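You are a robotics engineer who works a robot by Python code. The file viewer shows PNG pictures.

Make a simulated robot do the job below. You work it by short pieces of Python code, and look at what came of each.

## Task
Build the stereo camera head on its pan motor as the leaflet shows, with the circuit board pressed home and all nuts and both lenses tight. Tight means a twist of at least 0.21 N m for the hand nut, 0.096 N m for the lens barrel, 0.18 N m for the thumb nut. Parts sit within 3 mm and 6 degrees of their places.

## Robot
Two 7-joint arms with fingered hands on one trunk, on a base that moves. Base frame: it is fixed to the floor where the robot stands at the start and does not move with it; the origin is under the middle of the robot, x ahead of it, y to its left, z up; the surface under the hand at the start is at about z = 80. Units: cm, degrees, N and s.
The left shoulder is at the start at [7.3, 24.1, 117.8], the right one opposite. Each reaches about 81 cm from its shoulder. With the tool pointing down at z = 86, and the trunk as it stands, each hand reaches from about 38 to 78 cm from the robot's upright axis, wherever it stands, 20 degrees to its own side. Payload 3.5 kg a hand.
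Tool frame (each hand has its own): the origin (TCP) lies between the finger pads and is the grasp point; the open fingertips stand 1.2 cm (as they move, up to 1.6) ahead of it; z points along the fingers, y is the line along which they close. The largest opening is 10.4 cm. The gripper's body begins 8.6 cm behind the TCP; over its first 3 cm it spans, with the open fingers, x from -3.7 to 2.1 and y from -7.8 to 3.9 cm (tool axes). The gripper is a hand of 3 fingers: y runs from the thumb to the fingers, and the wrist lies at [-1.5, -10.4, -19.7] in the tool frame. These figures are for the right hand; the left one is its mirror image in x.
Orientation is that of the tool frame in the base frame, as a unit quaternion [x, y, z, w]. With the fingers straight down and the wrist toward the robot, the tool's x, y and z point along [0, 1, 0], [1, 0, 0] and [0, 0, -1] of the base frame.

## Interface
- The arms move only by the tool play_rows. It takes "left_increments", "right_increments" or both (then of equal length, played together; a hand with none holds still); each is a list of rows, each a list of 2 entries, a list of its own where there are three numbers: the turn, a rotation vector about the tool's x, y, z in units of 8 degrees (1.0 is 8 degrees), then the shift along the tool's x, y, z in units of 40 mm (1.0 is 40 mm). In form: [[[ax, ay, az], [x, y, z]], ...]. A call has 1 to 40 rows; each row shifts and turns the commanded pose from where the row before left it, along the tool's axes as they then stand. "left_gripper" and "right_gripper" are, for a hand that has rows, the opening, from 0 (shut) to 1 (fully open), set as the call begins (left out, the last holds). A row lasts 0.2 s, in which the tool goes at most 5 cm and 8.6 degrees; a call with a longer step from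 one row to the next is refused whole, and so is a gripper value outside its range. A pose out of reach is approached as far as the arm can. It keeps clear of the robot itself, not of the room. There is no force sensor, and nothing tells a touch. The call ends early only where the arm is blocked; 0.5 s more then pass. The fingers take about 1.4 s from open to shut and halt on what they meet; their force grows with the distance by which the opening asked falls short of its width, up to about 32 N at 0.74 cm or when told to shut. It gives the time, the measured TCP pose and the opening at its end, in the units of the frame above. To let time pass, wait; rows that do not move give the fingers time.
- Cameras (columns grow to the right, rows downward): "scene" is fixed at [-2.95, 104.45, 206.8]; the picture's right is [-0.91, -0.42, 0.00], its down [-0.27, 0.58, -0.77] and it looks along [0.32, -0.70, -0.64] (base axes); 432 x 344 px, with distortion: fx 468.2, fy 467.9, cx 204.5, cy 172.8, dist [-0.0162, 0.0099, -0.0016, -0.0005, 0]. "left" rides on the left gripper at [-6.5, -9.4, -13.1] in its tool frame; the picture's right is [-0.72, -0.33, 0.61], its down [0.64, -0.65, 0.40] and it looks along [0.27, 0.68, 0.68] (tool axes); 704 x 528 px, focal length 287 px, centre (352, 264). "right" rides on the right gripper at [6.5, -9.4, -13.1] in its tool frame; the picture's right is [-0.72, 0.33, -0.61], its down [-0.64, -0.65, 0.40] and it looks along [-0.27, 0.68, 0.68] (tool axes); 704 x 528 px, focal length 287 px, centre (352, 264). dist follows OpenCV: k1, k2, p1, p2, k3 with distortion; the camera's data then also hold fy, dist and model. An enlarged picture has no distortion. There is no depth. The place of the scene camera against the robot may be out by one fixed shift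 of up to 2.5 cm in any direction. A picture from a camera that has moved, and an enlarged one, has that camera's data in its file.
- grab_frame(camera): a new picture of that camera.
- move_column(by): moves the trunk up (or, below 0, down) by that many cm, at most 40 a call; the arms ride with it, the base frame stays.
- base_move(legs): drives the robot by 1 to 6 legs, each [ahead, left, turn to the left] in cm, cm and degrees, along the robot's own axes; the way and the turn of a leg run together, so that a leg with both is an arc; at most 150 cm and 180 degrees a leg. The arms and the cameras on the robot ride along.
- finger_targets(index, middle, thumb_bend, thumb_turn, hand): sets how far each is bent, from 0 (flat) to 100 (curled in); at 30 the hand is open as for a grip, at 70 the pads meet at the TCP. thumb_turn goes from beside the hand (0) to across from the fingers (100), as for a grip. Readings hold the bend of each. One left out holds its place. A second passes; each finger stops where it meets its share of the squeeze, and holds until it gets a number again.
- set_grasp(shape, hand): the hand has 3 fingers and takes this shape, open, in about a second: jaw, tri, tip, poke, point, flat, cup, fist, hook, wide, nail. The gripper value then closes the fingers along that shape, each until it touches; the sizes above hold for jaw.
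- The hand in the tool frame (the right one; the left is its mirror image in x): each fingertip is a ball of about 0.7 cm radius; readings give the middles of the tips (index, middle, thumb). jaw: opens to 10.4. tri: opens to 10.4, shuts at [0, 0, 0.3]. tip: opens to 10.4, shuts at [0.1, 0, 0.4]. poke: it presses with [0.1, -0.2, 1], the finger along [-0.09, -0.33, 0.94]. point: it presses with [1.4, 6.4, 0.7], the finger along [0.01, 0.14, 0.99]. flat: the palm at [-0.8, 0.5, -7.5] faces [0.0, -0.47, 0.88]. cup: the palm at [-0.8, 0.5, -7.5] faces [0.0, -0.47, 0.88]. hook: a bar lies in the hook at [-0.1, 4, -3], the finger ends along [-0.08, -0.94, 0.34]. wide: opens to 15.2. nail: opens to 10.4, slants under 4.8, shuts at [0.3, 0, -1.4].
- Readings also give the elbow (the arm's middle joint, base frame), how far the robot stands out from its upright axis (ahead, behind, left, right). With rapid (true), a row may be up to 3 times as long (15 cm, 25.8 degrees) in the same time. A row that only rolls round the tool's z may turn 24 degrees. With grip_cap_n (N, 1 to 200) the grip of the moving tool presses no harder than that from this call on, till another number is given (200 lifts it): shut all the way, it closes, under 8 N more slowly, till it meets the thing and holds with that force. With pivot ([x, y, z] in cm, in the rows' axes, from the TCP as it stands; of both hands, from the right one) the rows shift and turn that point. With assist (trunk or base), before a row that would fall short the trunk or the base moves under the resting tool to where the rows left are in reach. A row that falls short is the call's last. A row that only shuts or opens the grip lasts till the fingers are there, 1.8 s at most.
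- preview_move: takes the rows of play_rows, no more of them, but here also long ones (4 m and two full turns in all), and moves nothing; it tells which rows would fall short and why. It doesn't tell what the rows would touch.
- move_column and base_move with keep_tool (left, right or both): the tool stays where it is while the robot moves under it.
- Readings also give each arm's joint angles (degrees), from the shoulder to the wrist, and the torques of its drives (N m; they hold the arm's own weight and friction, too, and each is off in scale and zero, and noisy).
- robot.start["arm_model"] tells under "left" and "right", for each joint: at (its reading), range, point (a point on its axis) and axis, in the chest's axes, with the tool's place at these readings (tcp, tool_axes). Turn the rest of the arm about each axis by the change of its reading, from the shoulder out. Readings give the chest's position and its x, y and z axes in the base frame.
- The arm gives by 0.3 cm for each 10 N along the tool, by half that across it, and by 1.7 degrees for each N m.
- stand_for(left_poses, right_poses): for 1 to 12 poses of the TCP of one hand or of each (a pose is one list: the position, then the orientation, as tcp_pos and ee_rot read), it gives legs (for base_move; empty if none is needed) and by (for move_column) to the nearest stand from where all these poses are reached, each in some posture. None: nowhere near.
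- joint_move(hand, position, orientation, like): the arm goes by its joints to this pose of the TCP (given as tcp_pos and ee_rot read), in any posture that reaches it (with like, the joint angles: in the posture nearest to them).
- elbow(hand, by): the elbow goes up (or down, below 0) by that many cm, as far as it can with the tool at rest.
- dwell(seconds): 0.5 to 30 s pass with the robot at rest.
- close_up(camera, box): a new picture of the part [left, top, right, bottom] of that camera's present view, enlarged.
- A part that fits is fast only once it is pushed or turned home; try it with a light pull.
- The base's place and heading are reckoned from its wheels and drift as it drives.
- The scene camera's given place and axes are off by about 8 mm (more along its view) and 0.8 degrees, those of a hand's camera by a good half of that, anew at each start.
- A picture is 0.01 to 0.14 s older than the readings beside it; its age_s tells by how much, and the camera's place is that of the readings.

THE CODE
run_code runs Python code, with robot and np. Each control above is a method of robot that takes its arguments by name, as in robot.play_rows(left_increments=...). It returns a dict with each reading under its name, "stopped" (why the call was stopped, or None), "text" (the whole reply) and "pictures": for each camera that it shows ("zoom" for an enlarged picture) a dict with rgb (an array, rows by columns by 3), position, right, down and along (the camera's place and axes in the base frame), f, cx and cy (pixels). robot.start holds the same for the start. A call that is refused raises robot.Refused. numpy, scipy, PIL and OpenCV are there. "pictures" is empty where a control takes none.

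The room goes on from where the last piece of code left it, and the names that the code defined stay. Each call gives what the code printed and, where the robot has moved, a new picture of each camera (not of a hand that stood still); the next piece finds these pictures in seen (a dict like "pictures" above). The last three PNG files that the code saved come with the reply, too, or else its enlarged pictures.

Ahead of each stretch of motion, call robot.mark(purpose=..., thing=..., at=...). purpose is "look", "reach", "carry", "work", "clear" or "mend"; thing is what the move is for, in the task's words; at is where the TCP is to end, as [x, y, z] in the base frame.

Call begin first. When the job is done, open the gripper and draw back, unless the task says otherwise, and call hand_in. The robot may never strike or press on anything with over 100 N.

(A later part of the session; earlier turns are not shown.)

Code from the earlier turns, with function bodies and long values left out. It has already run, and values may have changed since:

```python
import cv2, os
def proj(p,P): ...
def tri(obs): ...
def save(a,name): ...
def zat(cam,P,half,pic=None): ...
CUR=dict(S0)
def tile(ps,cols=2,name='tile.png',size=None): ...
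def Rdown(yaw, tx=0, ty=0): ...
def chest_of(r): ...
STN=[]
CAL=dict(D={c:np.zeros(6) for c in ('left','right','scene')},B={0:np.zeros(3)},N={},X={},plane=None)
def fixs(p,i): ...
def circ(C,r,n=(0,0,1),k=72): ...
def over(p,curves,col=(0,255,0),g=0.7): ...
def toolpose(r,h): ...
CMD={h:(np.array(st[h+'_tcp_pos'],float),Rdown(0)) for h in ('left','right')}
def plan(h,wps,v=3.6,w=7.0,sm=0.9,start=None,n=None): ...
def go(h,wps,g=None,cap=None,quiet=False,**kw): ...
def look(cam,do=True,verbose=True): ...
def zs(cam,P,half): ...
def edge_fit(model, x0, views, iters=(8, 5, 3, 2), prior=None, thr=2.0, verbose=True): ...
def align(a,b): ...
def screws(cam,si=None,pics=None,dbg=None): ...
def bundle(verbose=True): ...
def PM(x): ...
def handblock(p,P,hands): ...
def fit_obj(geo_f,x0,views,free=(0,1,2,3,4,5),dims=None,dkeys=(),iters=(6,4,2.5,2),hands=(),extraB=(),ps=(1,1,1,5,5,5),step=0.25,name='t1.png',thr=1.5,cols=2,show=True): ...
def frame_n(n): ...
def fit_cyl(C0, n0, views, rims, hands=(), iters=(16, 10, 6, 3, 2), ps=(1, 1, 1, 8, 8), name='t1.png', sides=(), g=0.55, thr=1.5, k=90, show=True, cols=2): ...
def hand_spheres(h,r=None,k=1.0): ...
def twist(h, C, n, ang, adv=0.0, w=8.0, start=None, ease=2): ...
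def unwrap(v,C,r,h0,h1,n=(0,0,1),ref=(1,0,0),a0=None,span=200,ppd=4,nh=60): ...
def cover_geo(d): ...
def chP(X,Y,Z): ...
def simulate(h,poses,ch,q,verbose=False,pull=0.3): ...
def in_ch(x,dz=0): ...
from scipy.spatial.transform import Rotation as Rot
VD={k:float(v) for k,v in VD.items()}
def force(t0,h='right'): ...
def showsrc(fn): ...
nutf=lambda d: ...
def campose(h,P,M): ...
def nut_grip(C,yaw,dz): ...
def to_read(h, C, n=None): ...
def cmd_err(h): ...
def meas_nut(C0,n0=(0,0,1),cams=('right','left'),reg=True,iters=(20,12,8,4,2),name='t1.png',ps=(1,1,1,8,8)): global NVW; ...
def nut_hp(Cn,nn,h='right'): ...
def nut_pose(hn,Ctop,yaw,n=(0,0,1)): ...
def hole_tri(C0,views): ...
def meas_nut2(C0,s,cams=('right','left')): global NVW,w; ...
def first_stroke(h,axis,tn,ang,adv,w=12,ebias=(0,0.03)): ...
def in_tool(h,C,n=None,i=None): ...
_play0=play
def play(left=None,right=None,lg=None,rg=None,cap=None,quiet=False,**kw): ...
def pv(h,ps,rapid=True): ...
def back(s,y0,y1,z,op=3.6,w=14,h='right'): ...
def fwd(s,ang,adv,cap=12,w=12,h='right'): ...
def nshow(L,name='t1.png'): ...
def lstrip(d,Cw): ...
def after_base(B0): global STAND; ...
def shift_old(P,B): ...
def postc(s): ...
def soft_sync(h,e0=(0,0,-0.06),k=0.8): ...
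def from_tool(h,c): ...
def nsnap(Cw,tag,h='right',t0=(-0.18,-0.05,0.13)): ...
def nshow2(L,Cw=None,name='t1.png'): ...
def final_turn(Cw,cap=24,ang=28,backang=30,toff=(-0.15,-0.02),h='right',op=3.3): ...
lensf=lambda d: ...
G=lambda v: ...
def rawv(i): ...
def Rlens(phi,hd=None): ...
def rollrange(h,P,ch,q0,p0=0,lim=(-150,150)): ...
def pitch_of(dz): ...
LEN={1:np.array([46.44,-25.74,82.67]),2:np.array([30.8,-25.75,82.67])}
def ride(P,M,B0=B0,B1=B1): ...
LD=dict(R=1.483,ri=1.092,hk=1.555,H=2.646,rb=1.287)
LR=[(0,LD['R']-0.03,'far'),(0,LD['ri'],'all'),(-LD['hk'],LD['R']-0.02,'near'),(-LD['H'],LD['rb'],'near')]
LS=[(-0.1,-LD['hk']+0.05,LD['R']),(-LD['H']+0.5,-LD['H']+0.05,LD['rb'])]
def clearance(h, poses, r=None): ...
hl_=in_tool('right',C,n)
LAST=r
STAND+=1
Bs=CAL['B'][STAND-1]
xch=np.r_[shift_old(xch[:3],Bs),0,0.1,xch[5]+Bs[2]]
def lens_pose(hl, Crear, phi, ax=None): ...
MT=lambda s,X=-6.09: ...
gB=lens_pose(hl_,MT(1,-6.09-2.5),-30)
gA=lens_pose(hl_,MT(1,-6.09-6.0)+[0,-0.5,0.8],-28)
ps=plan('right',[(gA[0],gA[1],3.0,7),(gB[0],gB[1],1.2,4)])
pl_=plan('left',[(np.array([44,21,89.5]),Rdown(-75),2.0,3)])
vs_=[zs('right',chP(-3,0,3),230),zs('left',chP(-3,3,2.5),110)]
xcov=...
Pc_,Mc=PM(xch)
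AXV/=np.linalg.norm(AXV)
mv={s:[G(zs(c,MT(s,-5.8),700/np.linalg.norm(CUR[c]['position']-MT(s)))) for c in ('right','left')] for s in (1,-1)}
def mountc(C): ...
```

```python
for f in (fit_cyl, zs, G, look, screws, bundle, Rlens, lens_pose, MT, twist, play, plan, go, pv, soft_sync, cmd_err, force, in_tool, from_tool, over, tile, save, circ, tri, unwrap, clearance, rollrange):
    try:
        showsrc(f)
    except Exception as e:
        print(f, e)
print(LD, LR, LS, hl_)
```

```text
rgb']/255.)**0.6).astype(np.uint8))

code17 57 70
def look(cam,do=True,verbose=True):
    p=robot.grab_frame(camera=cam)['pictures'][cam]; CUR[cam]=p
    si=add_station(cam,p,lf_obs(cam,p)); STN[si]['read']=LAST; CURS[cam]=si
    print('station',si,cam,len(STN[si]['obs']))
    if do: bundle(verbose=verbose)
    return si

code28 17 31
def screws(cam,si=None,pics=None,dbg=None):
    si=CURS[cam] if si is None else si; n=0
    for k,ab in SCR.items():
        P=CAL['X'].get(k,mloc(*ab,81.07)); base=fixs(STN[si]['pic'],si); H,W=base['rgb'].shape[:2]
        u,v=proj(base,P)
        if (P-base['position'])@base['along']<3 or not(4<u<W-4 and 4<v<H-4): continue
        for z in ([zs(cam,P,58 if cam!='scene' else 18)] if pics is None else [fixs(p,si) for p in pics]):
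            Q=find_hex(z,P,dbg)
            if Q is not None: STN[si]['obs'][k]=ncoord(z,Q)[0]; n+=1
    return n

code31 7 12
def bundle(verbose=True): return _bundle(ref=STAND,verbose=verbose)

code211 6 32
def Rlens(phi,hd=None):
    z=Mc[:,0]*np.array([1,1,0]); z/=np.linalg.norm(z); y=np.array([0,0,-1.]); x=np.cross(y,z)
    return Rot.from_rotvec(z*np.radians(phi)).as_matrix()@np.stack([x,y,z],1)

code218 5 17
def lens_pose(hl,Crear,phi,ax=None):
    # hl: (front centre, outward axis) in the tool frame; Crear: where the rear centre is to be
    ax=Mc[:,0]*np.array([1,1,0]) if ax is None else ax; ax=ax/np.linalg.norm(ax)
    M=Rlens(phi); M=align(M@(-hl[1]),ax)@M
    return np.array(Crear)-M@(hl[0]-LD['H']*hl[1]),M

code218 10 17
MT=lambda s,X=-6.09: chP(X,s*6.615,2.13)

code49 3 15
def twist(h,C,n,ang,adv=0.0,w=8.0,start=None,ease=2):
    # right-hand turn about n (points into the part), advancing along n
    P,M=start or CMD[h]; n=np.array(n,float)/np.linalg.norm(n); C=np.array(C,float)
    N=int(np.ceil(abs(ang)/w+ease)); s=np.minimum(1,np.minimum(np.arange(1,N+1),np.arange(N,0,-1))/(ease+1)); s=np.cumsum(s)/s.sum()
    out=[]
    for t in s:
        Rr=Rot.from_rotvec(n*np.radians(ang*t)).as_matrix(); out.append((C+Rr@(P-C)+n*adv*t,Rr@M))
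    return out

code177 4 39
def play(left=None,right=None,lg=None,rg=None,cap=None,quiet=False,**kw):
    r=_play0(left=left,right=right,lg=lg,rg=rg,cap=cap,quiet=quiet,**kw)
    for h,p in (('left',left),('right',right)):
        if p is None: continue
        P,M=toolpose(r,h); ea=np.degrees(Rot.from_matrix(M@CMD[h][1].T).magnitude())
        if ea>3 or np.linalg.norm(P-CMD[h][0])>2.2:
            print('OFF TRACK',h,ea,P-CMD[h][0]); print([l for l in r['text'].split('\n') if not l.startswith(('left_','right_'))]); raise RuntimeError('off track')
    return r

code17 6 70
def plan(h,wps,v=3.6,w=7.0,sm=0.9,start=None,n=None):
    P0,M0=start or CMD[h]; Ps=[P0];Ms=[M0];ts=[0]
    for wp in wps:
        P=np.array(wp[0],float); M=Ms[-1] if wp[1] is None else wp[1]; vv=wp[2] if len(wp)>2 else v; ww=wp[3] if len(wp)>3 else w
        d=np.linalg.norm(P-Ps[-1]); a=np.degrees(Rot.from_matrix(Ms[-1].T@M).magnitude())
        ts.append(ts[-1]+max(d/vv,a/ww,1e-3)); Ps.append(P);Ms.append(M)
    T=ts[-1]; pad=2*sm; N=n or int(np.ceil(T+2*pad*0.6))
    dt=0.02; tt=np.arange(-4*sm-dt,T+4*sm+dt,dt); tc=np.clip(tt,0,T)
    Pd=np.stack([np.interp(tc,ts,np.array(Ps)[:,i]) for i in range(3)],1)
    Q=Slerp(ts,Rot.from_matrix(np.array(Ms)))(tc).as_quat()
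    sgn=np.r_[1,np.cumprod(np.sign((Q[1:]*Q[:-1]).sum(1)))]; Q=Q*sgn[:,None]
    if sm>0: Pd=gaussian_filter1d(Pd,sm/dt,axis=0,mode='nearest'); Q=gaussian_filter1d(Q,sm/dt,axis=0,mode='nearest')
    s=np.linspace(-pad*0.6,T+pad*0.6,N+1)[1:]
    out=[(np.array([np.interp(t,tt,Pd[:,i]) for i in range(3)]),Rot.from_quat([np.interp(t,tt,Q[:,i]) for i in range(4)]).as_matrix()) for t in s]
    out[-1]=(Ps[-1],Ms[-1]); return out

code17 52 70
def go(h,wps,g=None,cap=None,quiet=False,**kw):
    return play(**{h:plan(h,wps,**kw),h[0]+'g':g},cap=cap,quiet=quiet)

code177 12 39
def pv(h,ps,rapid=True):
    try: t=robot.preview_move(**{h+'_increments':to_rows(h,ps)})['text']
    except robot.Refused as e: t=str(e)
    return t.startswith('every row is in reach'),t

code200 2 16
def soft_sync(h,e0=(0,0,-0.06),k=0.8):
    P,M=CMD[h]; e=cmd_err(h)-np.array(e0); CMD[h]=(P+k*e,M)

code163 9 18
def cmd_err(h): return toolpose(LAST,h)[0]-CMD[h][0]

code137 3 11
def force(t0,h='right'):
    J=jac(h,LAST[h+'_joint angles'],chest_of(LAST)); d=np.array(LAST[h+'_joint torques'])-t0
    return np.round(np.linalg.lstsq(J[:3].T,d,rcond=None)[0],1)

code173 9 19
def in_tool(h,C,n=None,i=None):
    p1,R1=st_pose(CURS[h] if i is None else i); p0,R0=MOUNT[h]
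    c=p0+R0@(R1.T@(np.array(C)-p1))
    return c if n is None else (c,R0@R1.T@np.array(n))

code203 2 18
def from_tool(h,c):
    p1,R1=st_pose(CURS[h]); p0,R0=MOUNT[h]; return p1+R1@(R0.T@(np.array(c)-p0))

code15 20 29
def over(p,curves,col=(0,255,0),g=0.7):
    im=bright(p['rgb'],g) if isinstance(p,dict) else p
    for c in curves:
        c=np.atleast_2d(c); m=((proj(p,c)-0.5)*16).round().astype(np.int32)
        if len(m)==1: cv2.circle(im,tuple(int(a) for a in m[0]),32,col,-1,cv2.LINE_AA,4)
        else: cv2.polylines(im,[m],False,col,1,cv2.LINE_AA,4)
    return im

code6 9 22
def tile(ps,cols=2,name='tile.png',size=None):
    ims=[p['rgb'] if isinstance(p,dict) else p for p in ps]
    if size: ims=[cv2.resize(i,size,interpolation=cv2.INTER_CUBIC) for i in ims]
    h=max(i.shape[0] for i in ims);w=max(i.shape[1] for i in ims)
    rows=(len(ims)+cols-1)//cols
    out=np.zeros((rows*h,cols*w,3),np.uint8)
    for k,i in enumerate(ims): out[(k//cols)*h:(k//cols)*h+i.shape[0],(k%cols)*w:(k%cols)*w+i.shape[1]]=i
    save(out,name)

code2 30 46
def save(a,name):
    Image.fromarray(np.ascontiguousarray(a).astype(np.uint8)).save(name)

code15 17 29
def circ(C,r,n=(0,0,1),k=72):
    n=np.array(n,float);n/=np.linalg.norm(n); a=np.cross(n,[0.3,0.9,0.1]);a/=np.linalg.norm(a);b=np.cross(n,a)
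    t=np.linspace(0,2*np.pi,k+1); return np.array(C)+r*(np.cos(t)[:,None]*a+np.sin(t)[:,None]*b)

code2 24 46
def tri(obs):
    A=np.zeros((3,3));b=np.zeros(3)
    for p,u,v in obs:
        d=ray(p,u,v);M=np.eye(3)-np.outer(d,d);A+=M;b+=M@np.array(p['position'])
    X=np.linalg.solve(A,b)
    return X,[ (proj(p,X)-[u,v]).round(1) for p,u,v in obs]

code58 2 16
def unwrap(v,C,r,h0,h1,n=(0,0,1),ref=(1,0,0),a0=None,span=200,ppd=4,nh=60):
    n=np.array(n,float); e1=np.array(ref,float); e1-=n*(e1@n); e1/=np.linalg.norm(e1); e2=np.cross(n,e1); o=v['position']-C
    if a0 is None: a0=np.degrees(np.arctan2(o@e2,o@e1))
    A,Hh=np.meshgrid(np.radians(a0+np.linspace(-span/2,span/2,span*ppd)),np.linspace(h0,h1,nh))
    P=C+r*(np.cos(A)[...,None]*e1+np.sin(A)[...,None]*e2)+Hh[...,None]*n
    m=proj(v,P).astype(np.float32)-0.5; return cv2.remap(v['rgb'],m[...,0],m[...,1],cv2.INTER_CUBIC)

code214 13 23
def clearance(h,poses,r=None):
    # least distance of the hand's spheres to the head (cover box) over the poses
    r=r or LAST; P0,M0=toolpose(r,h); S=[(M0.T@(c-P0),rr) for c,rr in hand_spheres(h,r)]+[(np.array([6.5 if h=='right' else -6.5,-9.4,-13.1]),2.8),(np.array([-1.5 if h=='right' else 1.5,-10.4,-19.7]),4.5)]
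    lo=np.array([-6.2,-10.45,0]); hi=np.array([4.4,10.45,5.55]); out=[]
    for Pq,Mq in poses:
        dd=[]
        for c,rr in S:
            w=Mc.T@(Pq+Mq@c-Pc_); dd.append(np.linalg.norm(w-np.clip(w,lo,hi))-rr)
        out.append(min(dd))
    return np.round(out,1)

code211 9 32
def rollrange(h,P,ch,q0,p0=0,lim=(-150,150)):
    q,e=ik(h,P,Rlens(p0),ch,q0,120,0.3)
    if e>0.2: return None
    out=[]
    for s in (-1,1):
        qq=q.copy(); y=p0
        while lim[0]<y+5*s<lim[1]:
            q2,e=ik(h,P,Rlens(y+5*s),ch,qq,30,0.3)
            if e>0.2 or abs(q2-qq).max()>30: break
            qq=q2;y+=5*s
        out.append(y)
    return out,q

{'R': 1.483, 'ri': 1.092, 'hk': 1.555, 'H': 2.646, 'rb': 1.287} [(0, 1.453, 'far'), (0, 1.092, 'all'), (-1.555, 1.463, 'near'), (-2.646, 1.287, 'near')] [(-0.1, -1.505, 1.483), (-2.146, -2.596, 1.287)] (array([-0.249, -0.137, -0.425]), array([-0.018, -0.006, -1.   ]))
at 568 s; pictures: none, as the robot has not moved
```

```python
showsrc(fit_cyl); showsrc(zs); showsrc(force); showsrc(_play0)
for c in ('left','right'):
    look(c,do=False); screws(c)
bundle(False)
print(toolpose(LAST,'right'))
```

```text
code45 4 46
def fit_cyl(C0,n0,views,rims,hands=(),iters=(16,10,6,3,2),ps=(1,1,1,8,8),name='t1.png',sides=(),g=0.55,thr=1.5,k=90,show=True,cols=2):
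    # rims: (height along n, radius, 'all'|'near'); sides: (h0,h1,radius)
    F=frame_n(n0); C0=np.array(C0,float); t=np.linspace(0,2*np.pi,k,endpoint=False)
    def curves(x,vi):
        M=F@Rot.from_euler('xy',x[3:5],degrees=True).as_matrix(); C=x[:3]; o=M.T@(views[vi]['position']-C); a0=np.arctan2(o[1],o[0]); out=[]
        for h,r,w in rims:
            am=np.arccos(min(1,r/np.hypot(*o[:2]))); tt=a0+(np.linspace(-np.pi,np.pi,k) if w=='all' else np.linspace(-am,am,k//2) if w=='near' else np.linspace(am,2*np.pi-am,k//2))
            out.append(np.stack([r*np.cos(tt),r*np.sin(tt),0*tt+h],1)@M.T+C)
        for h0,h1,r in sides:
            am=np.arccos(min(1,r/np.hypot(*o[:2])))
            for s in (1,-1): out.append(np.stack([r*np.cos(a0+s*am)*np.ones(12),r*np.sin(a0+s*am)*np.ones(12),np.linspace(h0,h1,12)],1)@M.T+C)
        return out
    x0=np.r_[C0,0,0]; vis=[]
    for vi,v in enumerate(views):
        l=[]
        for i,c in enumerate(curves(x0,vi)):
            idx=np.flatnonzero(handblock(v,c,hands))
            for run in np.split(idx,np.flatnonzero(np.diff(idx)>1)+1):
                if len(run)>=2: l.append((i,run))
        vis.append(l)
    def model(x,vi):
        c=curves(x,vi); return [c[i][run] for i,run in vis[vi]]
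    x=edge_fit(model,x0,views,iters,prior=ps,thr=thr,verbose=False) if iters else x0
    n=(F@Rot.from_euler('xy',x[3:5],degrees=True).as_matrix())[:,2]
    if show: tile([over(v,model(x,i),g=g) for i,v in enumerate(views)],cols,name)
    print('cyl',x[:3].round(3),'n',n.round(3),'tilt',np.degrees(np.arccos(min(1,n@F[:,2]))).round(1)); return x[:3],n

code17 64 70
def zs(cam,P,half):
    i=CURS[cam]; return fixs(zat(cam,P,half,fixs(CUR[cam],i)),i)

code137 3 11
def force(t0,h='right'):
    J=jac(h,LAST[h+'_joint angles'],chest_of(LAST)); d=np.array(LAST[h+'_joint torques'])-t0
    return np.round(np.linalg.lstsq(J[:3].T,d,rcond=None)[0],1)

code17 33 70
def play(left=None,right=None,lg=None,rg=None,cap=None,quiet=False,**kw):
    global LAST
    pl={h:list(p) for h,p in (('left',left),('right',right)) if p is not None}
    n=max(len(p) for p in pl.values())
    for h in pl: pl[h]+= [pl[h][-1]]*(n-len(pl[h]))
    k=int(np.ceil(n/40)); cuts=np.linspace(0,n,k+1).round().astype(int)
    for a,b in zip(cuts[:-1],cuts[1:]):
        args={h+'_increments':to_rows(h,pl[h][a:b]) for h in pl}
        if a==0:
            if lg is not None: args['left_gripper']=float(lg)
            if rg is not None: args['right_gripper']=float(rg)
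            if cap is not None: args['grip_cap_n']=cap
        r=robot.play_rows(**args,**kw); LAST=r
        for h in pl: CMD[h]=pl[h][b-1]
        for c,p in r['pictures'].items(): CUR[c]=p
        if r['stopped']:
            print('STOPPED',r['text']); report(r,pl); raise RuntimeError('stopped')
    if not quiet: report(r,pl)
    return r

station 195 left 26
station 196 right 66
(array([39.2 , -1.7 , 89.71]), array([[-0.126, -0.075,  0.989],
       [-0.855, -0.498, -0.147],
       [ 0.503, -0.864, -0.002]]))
at 568 s; pictures: 2290_zoom.png, 2291_zoom.png, 2292_zoom.png
```

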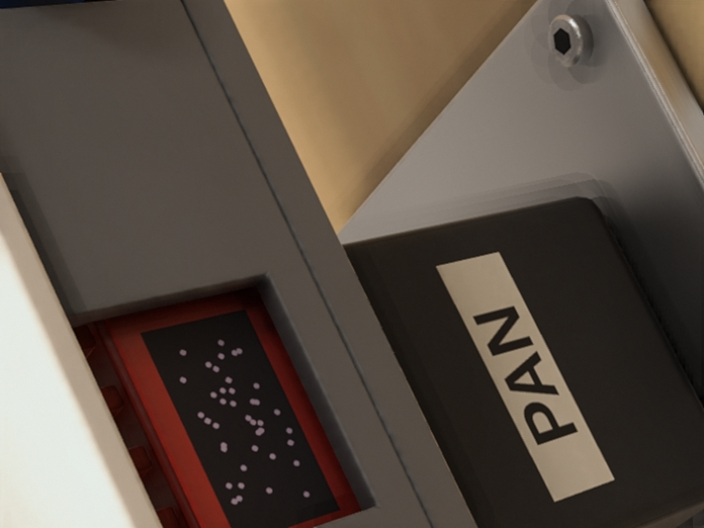

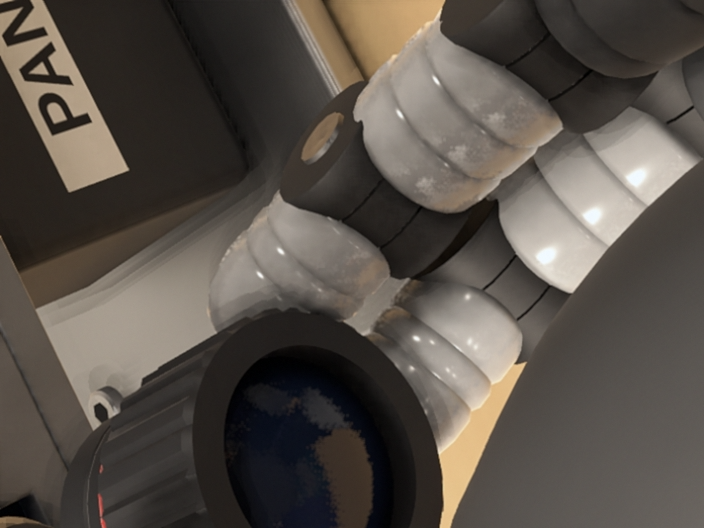

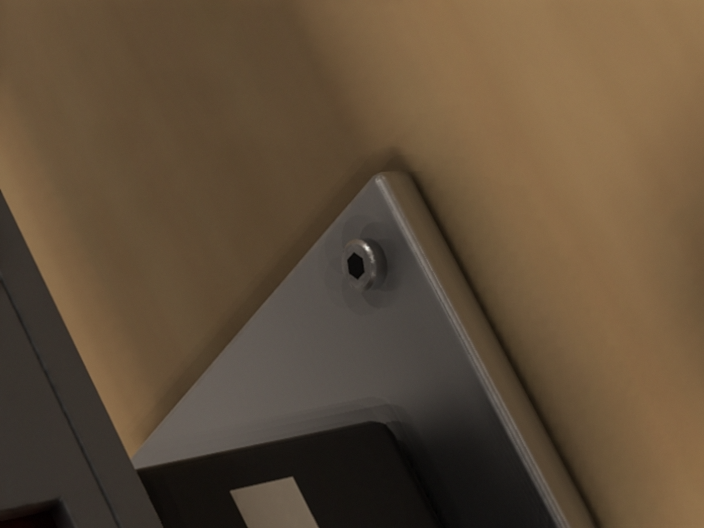

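```python
Cl=from_tool('right',hl_[0]); print(Cl, MT(1))
nl=-AXV
vl=[G(zs(c,Cl+1.3*AXV,h)) for c,h in (('right',60),('left',59))]
Cl1,nl1=fit_cyl(Cl,nl,vl,LR,hand_spheres('right'),sides=LS,g=1.0,name='t1.png')
print(in_tool('right',Cl1,nl1), AXV)
mv={}
for s in (1,-1):
    mv[s]=[G(zs(c,MT(s),44)) for c in ('right','left')]
tile(mv[1]+mv[-1],2,'t2.png')
```

```text
[38.747 -1.279 89.462] [43.957 -1.856 89.721]
cyl [38.824 -1.379 89.476] n [-0.99   0.139  0.012] tilt 1.5
(array([-0.166, -0.105, -0.334]), array([ 0.012, -0.006, -1.   ])) [ 0.987 -0.162 -0.   ]
at 568 s; pictures: t1.png, t2.png
```

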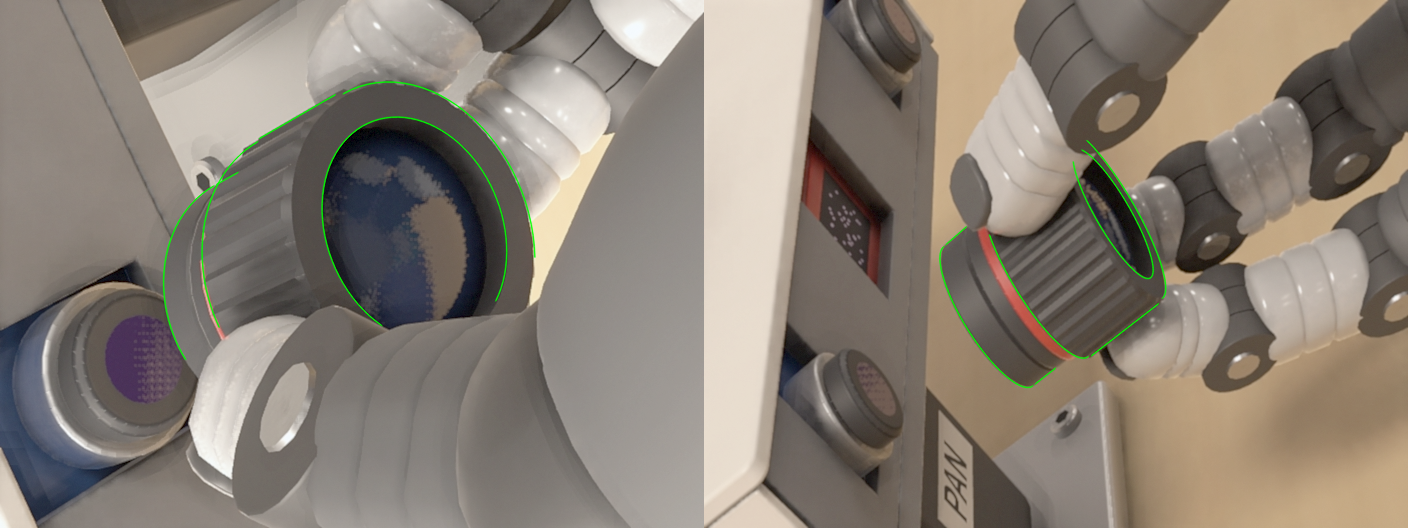

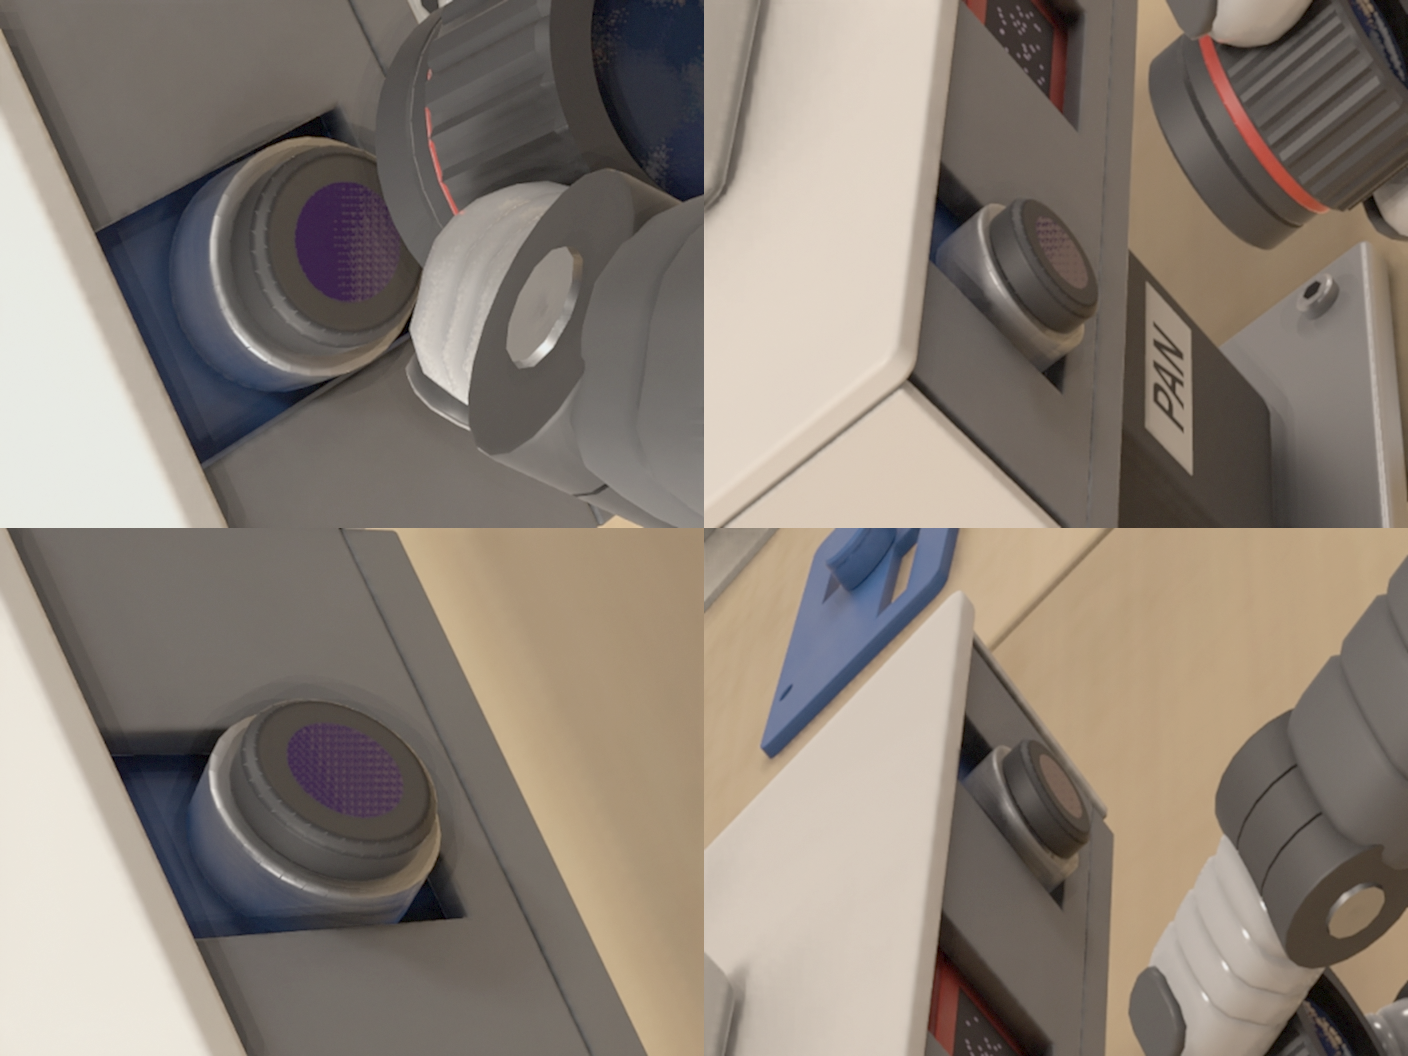

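```python
MC={}
for s,obs in ((1,((348,241),(355,253))),(-1,((345,243),(356,250)))):
    X,e=tri([(mv[s][0],)+obs[0],(mv[s][1],)+obs[1]]); print(s,X,e,Mc.T@(X-Pc_))
    MC[s]=X
ims=[]
for s in (1,-1):
    for v in mv[s]:
        ims.append(over(v,[circ(MC[s],0.5,AXV),circ(MC[s]+0.02*AXV,0.72,AXV),circ(MC[s]+0.5*AXV,1.0,AXV)],g=1.0))
tile(ims,2,'t2.png')
```

```text
1 [43.822 -2.025 89.739] [array([-1.6,  0.6]), array([1. , 0.4])] [-6.196  6.427  2.148]
-1 [ 41.629 -14.978  89.829] [array([-2.6,  0.4]), array([1.3, 0.7])] [-6.259 -6.711  2.238]
at 568 s; pictures: t2.png
```

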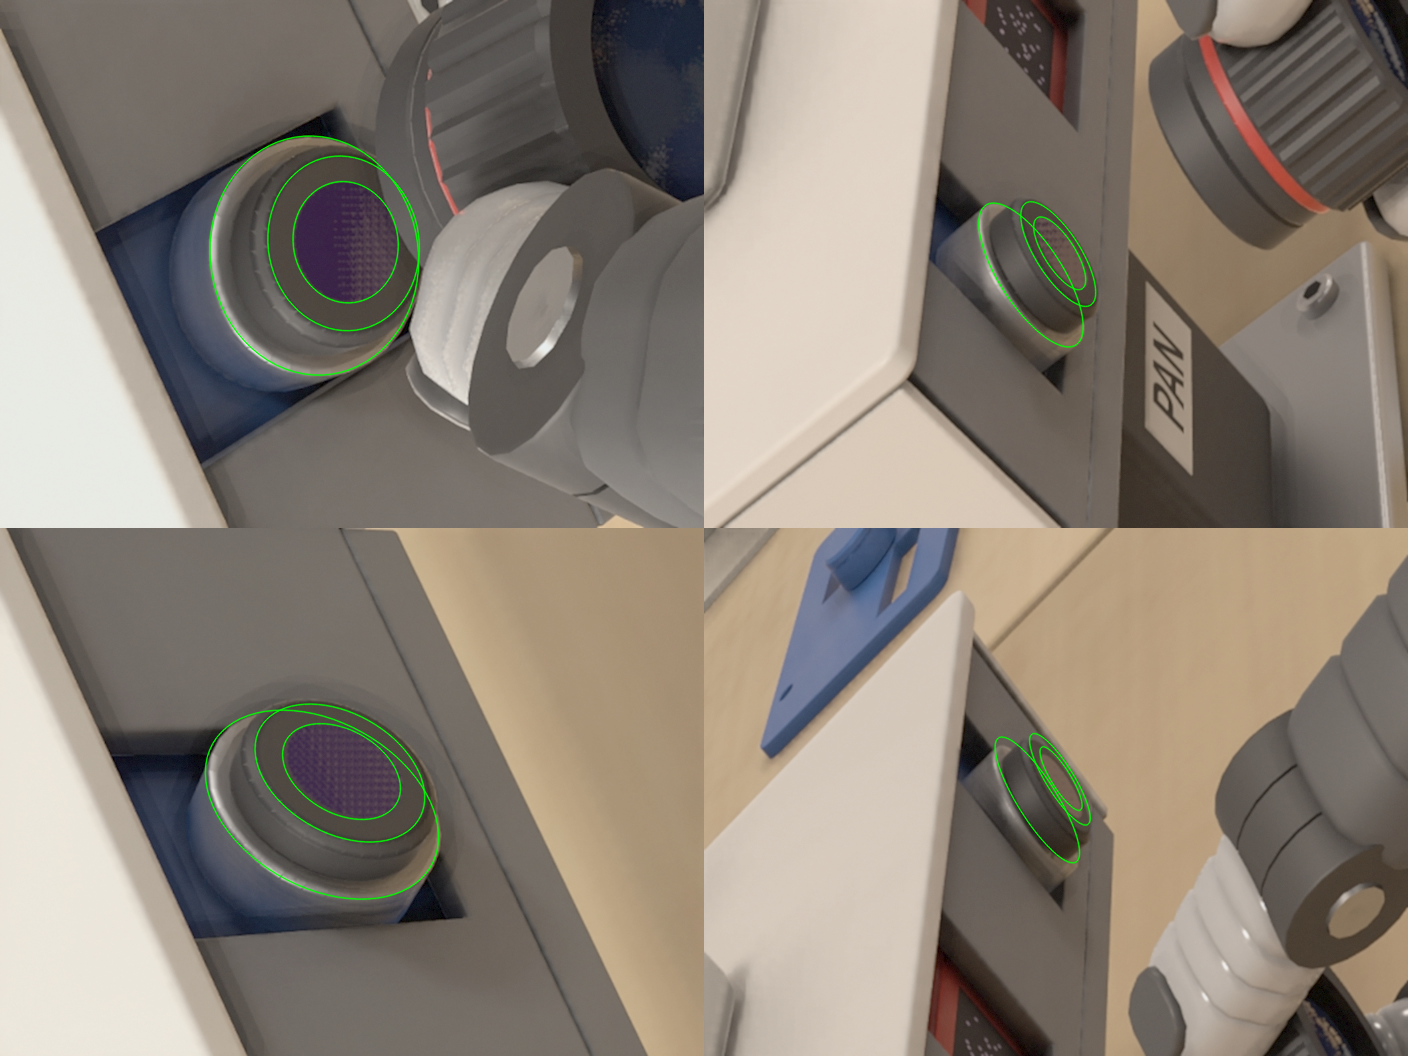

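```python
AXV=np.array([np.cos(np.radians(-9.45)),np.sin(np.radians(-9.45)),0])
P,M=CMD['right']; Pm,Mm=toolpose(LAST,'right')
rear=Cl1-LD['H']*nl1
nin=(-nl1+Mm[:,2]); nin/=np.linalg.norm(nin)
Rr=align(nin,AXV); print('rot',np.degrees(Rot.from_matrix(Rr).as_rotvec()))
tgt=MC[1]-0.25*AXV
P2=tgt+Rr@(P-rear); M2=Rr@M
print(P,P2, rear, tgt)
robot.mark(purpose='carry',thing='lens',at=[float(a) for a in P2])
ps=plan('right',[(P2,M2,0.7)],sm=0.7); print(len(ps),pv('right',ps))
play(right=ps)
def lensfit(s,C0=None,n0=None,name='t1.png',mount=True):
    for c in ('left','right'):
        look(c,do=False); screws(c)
    bundle(False)
    C0=from_tool('right',(-0.17,-0.1,-0.34)) if C0 is None else C0; n0=-AXV if n0 is None else n0
    vl=[G(zs(c,C0+1.5*AXV,h)) for c,h in (('right',60),('left',59))]
    C,n=fit_cyl(C0,n0,vl,LR,hand_spheres('right'),sides=LS,g=1.0,name=name)
    rear=C-LD['H']*n; B=np.stack([AXV,np.cross([0,0,1],AXV),[0,0,1]],0)
    print('in tool',[a.round(3) for a in in_tool('right',C,n)],'rear-mount (in,left,up)',(B@(rear-MC[s])).round(3),'front',(B@(C-MC[s])).round(3),'axis',(B@-n).round(3))
    return C,n,vl
Cl1,nl1,vl=lensfit(1)
mv2=[G(zs(c,MC[1],44)) for c in ('right','left')]
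tile([over(v,[circ(MC[1],0.5,AXV),circ(MC[1]+0.02*AXV,0.72,AXV),circ(MC[1]+0.5*AXV,1.0,AXV)],g=1.0) for v in mv2],2,'t2.png')
```

```text
rot [-0.064 -0.386 -1.236]
[39.25  -1.374 89.729] [41.387 -1.564 90.008] [41.445 -1.746 89.444] [43.575 -1.983 89.739]
5 (True, 'every row is in reach\nright fingertips at the last pose, as now bent (base frame): [[41.6, -3.1, 88.7], [41.9, -1.7, 87.8], [41.9, -0.8, 91.5]]')
right t 568.9 P [41.29 -1.67 89.86] err [-0.1  -0.11 -0.15] ang [-0.12 -0.06  0.02] gap 2.16 q [72, 10, -120, 86, 18, -94, -83] stop None
station 197 left 26
station 198 right 66
cyl [41.01  -1.438 89.724] n [-0.987  0.158 -0.004] tilt 0.4
in tool [array([-0.242, -0.123, -0.364]), array([ 0.007,  0.002, -1.   ])] rear-mount (in,left,up) [-0.223  0.134 -0.005] front [-2.869  0.117 -0.014] axis [1.    0.007 0.004]
at 569 s; pictures: scene, right, t1.png, t2.png
```

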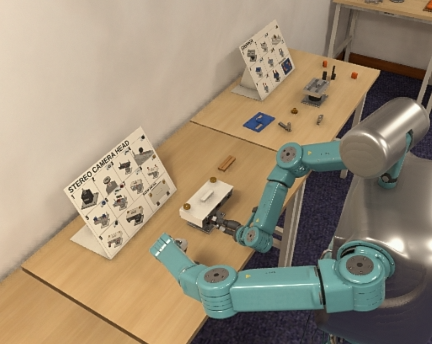

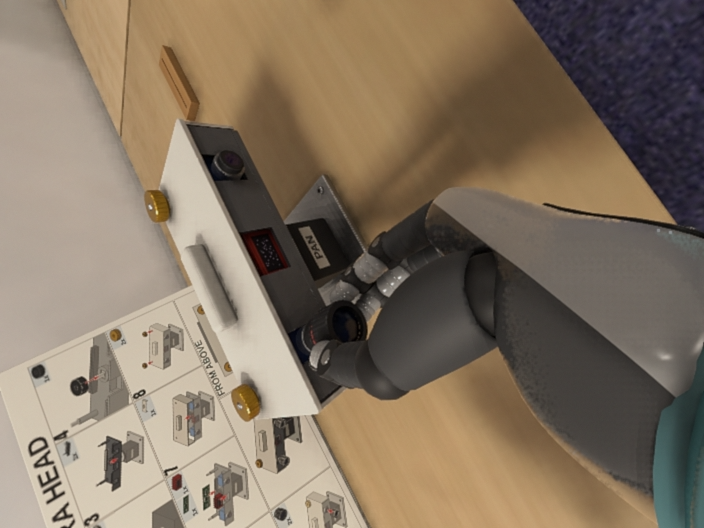

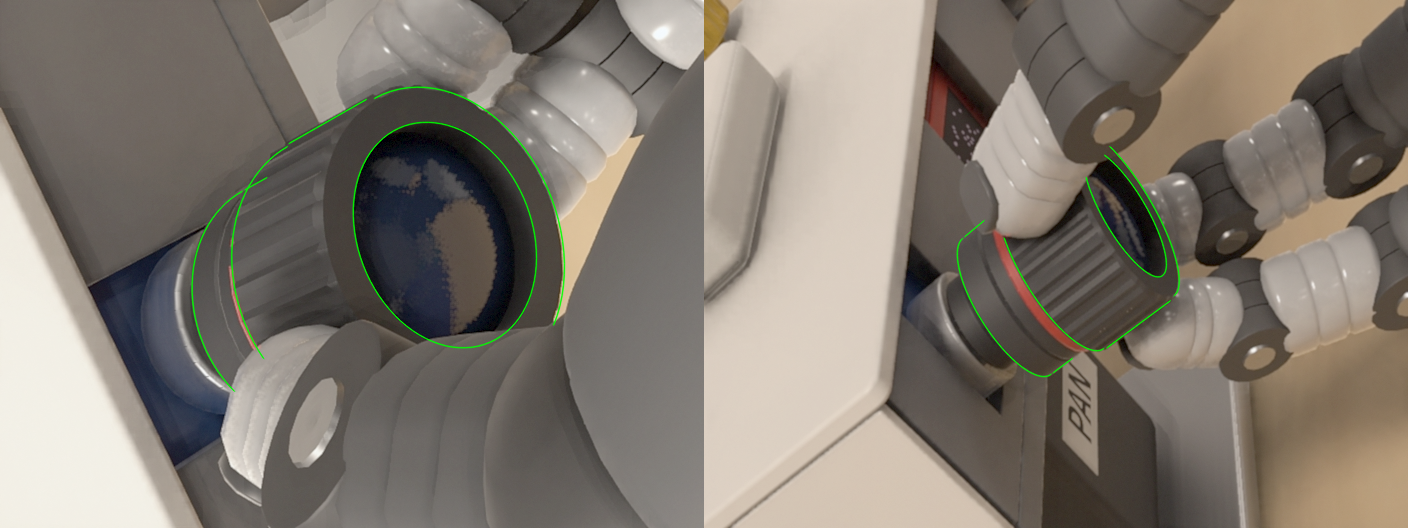

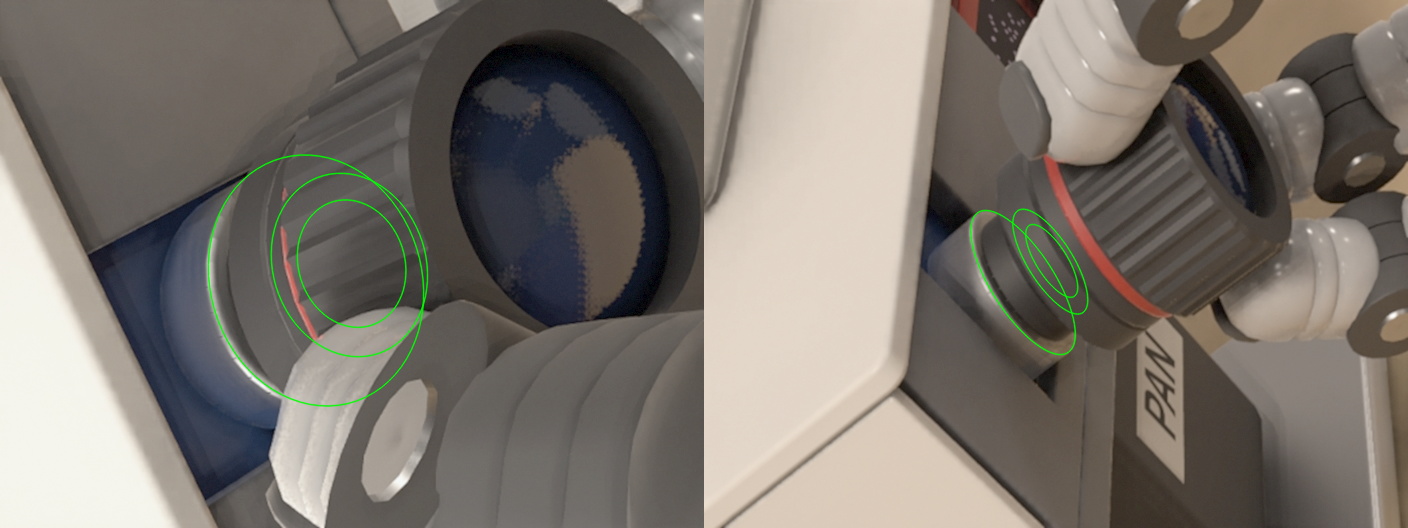

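```python
LV=np.cross([0,0,1],AXV)
t0=np.array(LAST['right_joint torques']); e0=cmd_err('right')
P,M=CMD['right']
Pa=P-0.13*LV+0.05*AXV; Pb=P-0.13*LV+0.42*AXV
ps=[(Pa,M),(Pa+0.12*AXV,M),(Pa+0.25*AXV,M),(Pb,M)]
play(right=ps)
print(force(t0), cmd_err('right')-e0, LAST['right_fingertips'] if 'right_fingertips' in LAST else [k for k in LAST])
Cl1,nl1,vl=lensfit(1)
```

```text
right t 570.8 P [41.81 -1.84 89.83] err [ 0.03 -0.08 -0.18] ang [-0.12 -0.06  0.02] gap 2.18 q [72, 10, -120, 85, 18, -93, -84] stop None
[ 1.7 -2.  -0.1] [ 0.127  0.027 -0.03 ] [[0.56, 1.63, 0.37], [-1.11, 1.63, 0.39], [-0.05, -2.13, 0.32]]
station 199 left 26
station 200 right 65
cyl [41.378 -1.646 89.751] n [-0.987  0.16  -0.001] tilt 0.3
in tool [array([-0.233, -0.156, -0.419]), array([ 0.005, -0.001, -1.   ])] rear-mount (in,left,up) [ 0.174 -0.017  0.016] front [-2.472 -0.028  0.012] axis [1.    0.004 0.001]
at 571 s; pictures: scene, right, t1.png
```

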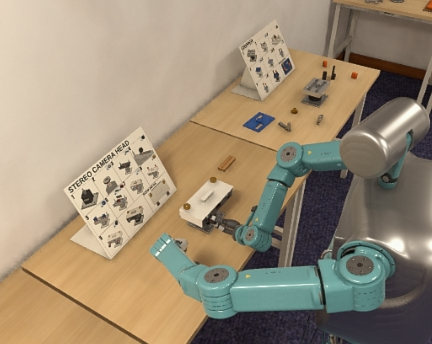

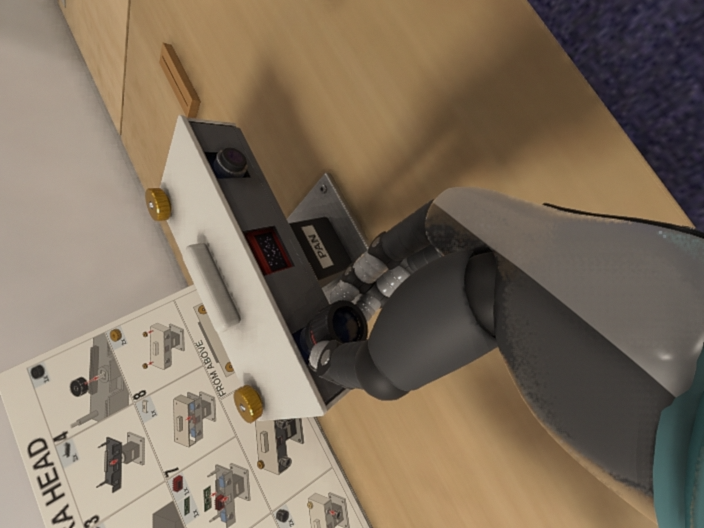

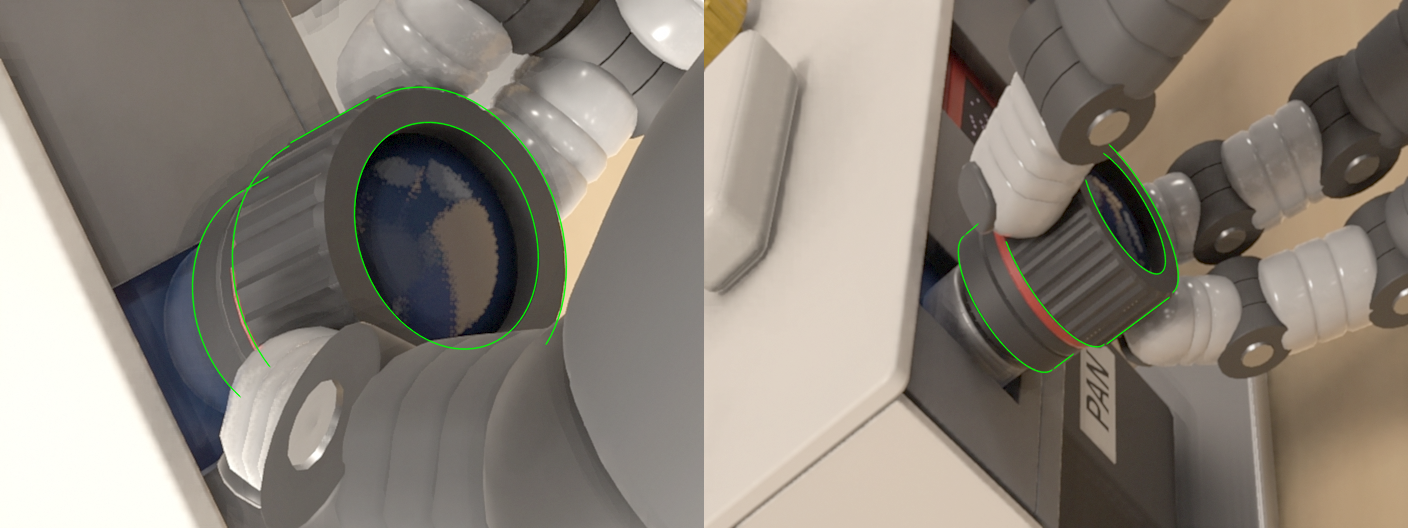

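```python
def mountfit(s,C0=None,cams=('right','left'),name='t2.png'):
    C0=MC[s] if C0 is None else C0
    vs=[G(zs(c,C0,44)) for c in cams]
    C,n=fit_cyl(C0,-AXV,vs,[(0,0.5,'all')],hand_spheres('right'),g=1.0,name=name,iters=(8,5,3,2),ps=(1,1,1,0.05,0.05))
    B=np.stack([AXV,LV,[0,0,1]],0); print('mount',s,(B@(C-MC[s])).round(3)); return C
Cm=mountfit(-1)
a=mv[-1][1]; b=G(zs('left',MT(-1),44))
print(cv2.phaseCorrelate(cv2.cvtColor(a['rgb'][150:400,230:430],cv2.COLOR_RGB2GRAY).astype(np.float32),cv2.cvtColor(b['rgb'][150:400,230:430],cv2.COLOR_RGB2GRAY).astype(np.float32)))
tile([a,b],2,'t3.png')
```

```text
cyl [ 41.729 -15.077  89.748] n [-0.986  0.164 -0.   ] tilt 0.0
mount -1 [ 0.114 -0.081 -0.081]
((-0.6271588912231891, -6.90490905548171), 0.5677475241088867)
at 571 s; pictures: t2.png, t3.png
```

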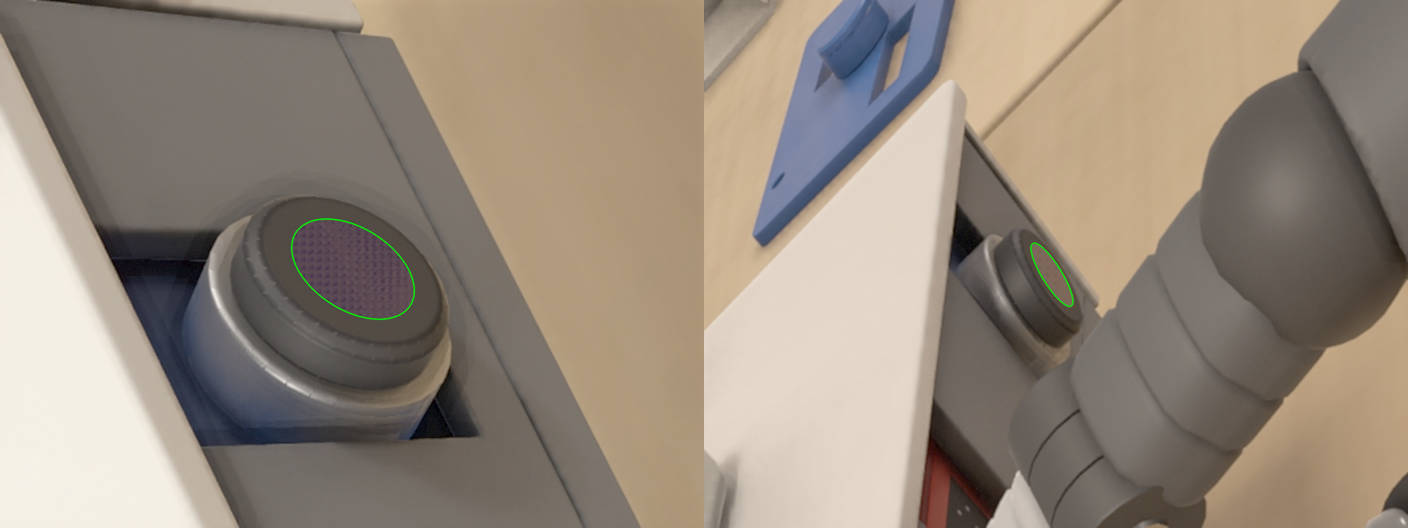

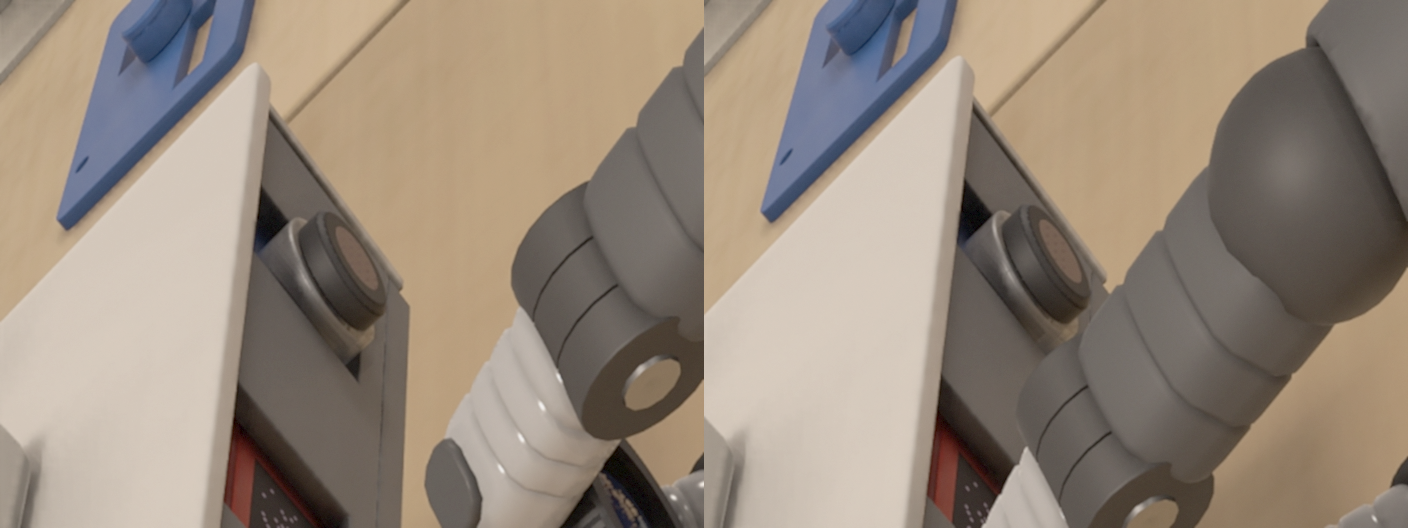

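```python
showsrc(edge_fit); showsrc(zat); showsrc(fixs)
```

```text
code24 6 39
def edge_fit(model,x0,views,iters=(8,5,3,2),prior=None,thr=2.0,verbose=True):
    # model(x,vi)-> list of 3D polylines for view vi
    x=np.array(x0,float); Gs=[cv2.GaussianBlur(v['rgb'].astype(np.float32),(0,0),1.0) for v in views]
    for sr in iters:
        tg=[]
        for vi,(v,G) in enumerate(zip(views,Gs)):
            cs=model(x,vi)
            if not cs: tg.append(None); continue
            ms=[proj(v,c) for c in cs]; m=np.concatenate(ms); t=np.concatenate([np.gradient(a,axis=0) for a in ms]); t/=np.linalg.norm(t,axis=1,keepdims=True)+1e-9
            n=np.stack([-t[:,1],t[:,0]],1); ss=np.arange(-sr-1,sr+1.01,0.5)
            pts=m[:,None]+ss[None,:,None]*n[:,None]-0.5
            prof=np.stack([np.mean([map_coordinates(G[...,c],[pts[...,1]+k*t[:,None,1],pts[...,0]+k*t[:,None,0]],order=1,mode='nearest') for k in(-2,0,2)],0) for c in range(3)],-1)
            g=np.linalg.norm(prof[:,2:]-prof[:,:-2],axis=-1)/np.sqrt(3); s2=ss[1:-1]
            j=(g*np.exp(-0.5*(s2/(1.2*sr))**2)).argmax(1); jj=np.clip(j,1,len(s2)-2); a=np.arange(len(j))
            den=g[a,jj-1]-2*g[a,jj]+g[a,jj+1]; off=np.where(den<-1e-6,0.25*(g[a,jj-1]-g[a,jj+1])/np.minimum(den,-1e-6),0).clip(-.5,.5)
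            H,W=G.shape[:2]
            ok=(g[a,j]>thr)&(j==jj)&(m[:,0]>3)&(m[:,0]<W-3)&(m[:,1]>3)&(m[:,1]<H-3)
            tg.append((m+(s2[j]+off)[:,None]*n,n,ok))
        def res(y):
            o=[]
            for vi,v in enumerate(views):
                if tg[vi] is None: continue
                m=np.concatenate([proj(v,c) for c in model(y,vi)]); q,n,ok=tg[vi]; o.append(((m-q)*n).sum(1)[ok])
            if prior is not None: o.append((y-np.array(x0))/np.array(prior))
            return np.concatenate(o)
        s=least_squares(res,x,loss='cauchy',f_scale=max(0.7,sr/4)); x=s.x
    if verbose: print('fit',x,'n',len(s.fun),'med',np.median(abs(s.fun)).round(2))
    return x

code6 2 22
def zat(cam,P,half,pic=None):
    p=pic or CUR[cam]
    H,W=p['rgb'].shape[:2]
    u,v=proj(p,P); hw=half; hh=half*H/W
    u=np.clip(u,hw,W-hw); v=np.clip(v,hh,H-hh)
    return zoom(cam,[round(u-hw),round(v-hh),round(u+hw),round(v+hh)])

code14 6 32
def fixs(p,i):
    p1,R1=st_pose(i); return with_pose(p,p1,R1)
at 571 s; pictures: none, as the robot has not moved
```

```python
LREF=195
def lzoom(P,half):
    p=robot.grab_frame(camera='left')['pictures']['left']; CUR['left']=p
    return G(fixs(zat('left',P,half,fixs(STN[LREF]['pic'],LREF)),LREF))
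def axial(s,d0,name='t1.png',half=50,show=True):
    v=lzoom(MC[s]-0.9*AXV,half)
    C0=MC[s]+(d0-LD['H'])*AXV
    F=frame_n(-AXV)
    sig=np.array([0.02,0.02,0.02])
    # fit with free depth, small lateral play
    k=90
    def curves(x):
        C=C0+x[0]*AXV+x[1]*LV+x[2]*np.array([0,0,1.]); o=F.T@(v['position']-C); a0=np.arctan2(o[1],o[0]); out=[]
        for h,r,w in LR:
            am=np.arccos(min(1,r/np.hypot(*o[:2]))); tt=a0+(np.linspace(-np.pi,np.pi,k) if w=='all' else np.linspace(-am,am,k//2) if w=='near' else np.linspace(am,2*np.pi-am,k//2))
            out.append(np.stack([r*np.cos(tt),r*np.sin(tt),0*tt+h],1)@F.T+C)
        for h0,h1,r in LS:
            am=np.arccos(min(1,r/np.hypot(*o[:2])))
            for sg in (1,-1): out.append(np.stack([r*np.cos(a0+sg*am)*np.ones(12),r*np.sin(a0+sg*am)*np.ones(12),np.linspace(h0,h1,12)],1)@F.T+C)
        return out
    hs=hand_spheres('right'); vis=[]
    for i,c in enumerate(curves(np.zeros(3))):
        idx=np.flatnonzero(handblock(v,c,hs))
        for run in np.split(idx,np.flatnonzero(np.diff(idx)>1)+1):
            if len(run)>=2: vis.append((i,run))
    model=lambda x,vi:[curves(x)[i][run] for i,run in vis]
    x=edge_fit(model,np.zeros(3),[v],(10,6,3,2),prior=(1,0.003,0.1),thr=1.5,verbose=False)
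    cur=model(x,0)+[circ(MC[s]+0.5*AXV,1.0,AXV)]
    if show: tile([over(v,cur,g=1.0),v['rgb']],2,name)
    print('depth %.3f left %.3f up %.3f'%(d0+x[0],x[1],x[2])); return d0+x[0],v
d,vA=axial(1,0.17)
```

```text
depth 0.186 left -0.000 up 0.017
at 571 s; pictures: t1.png
```

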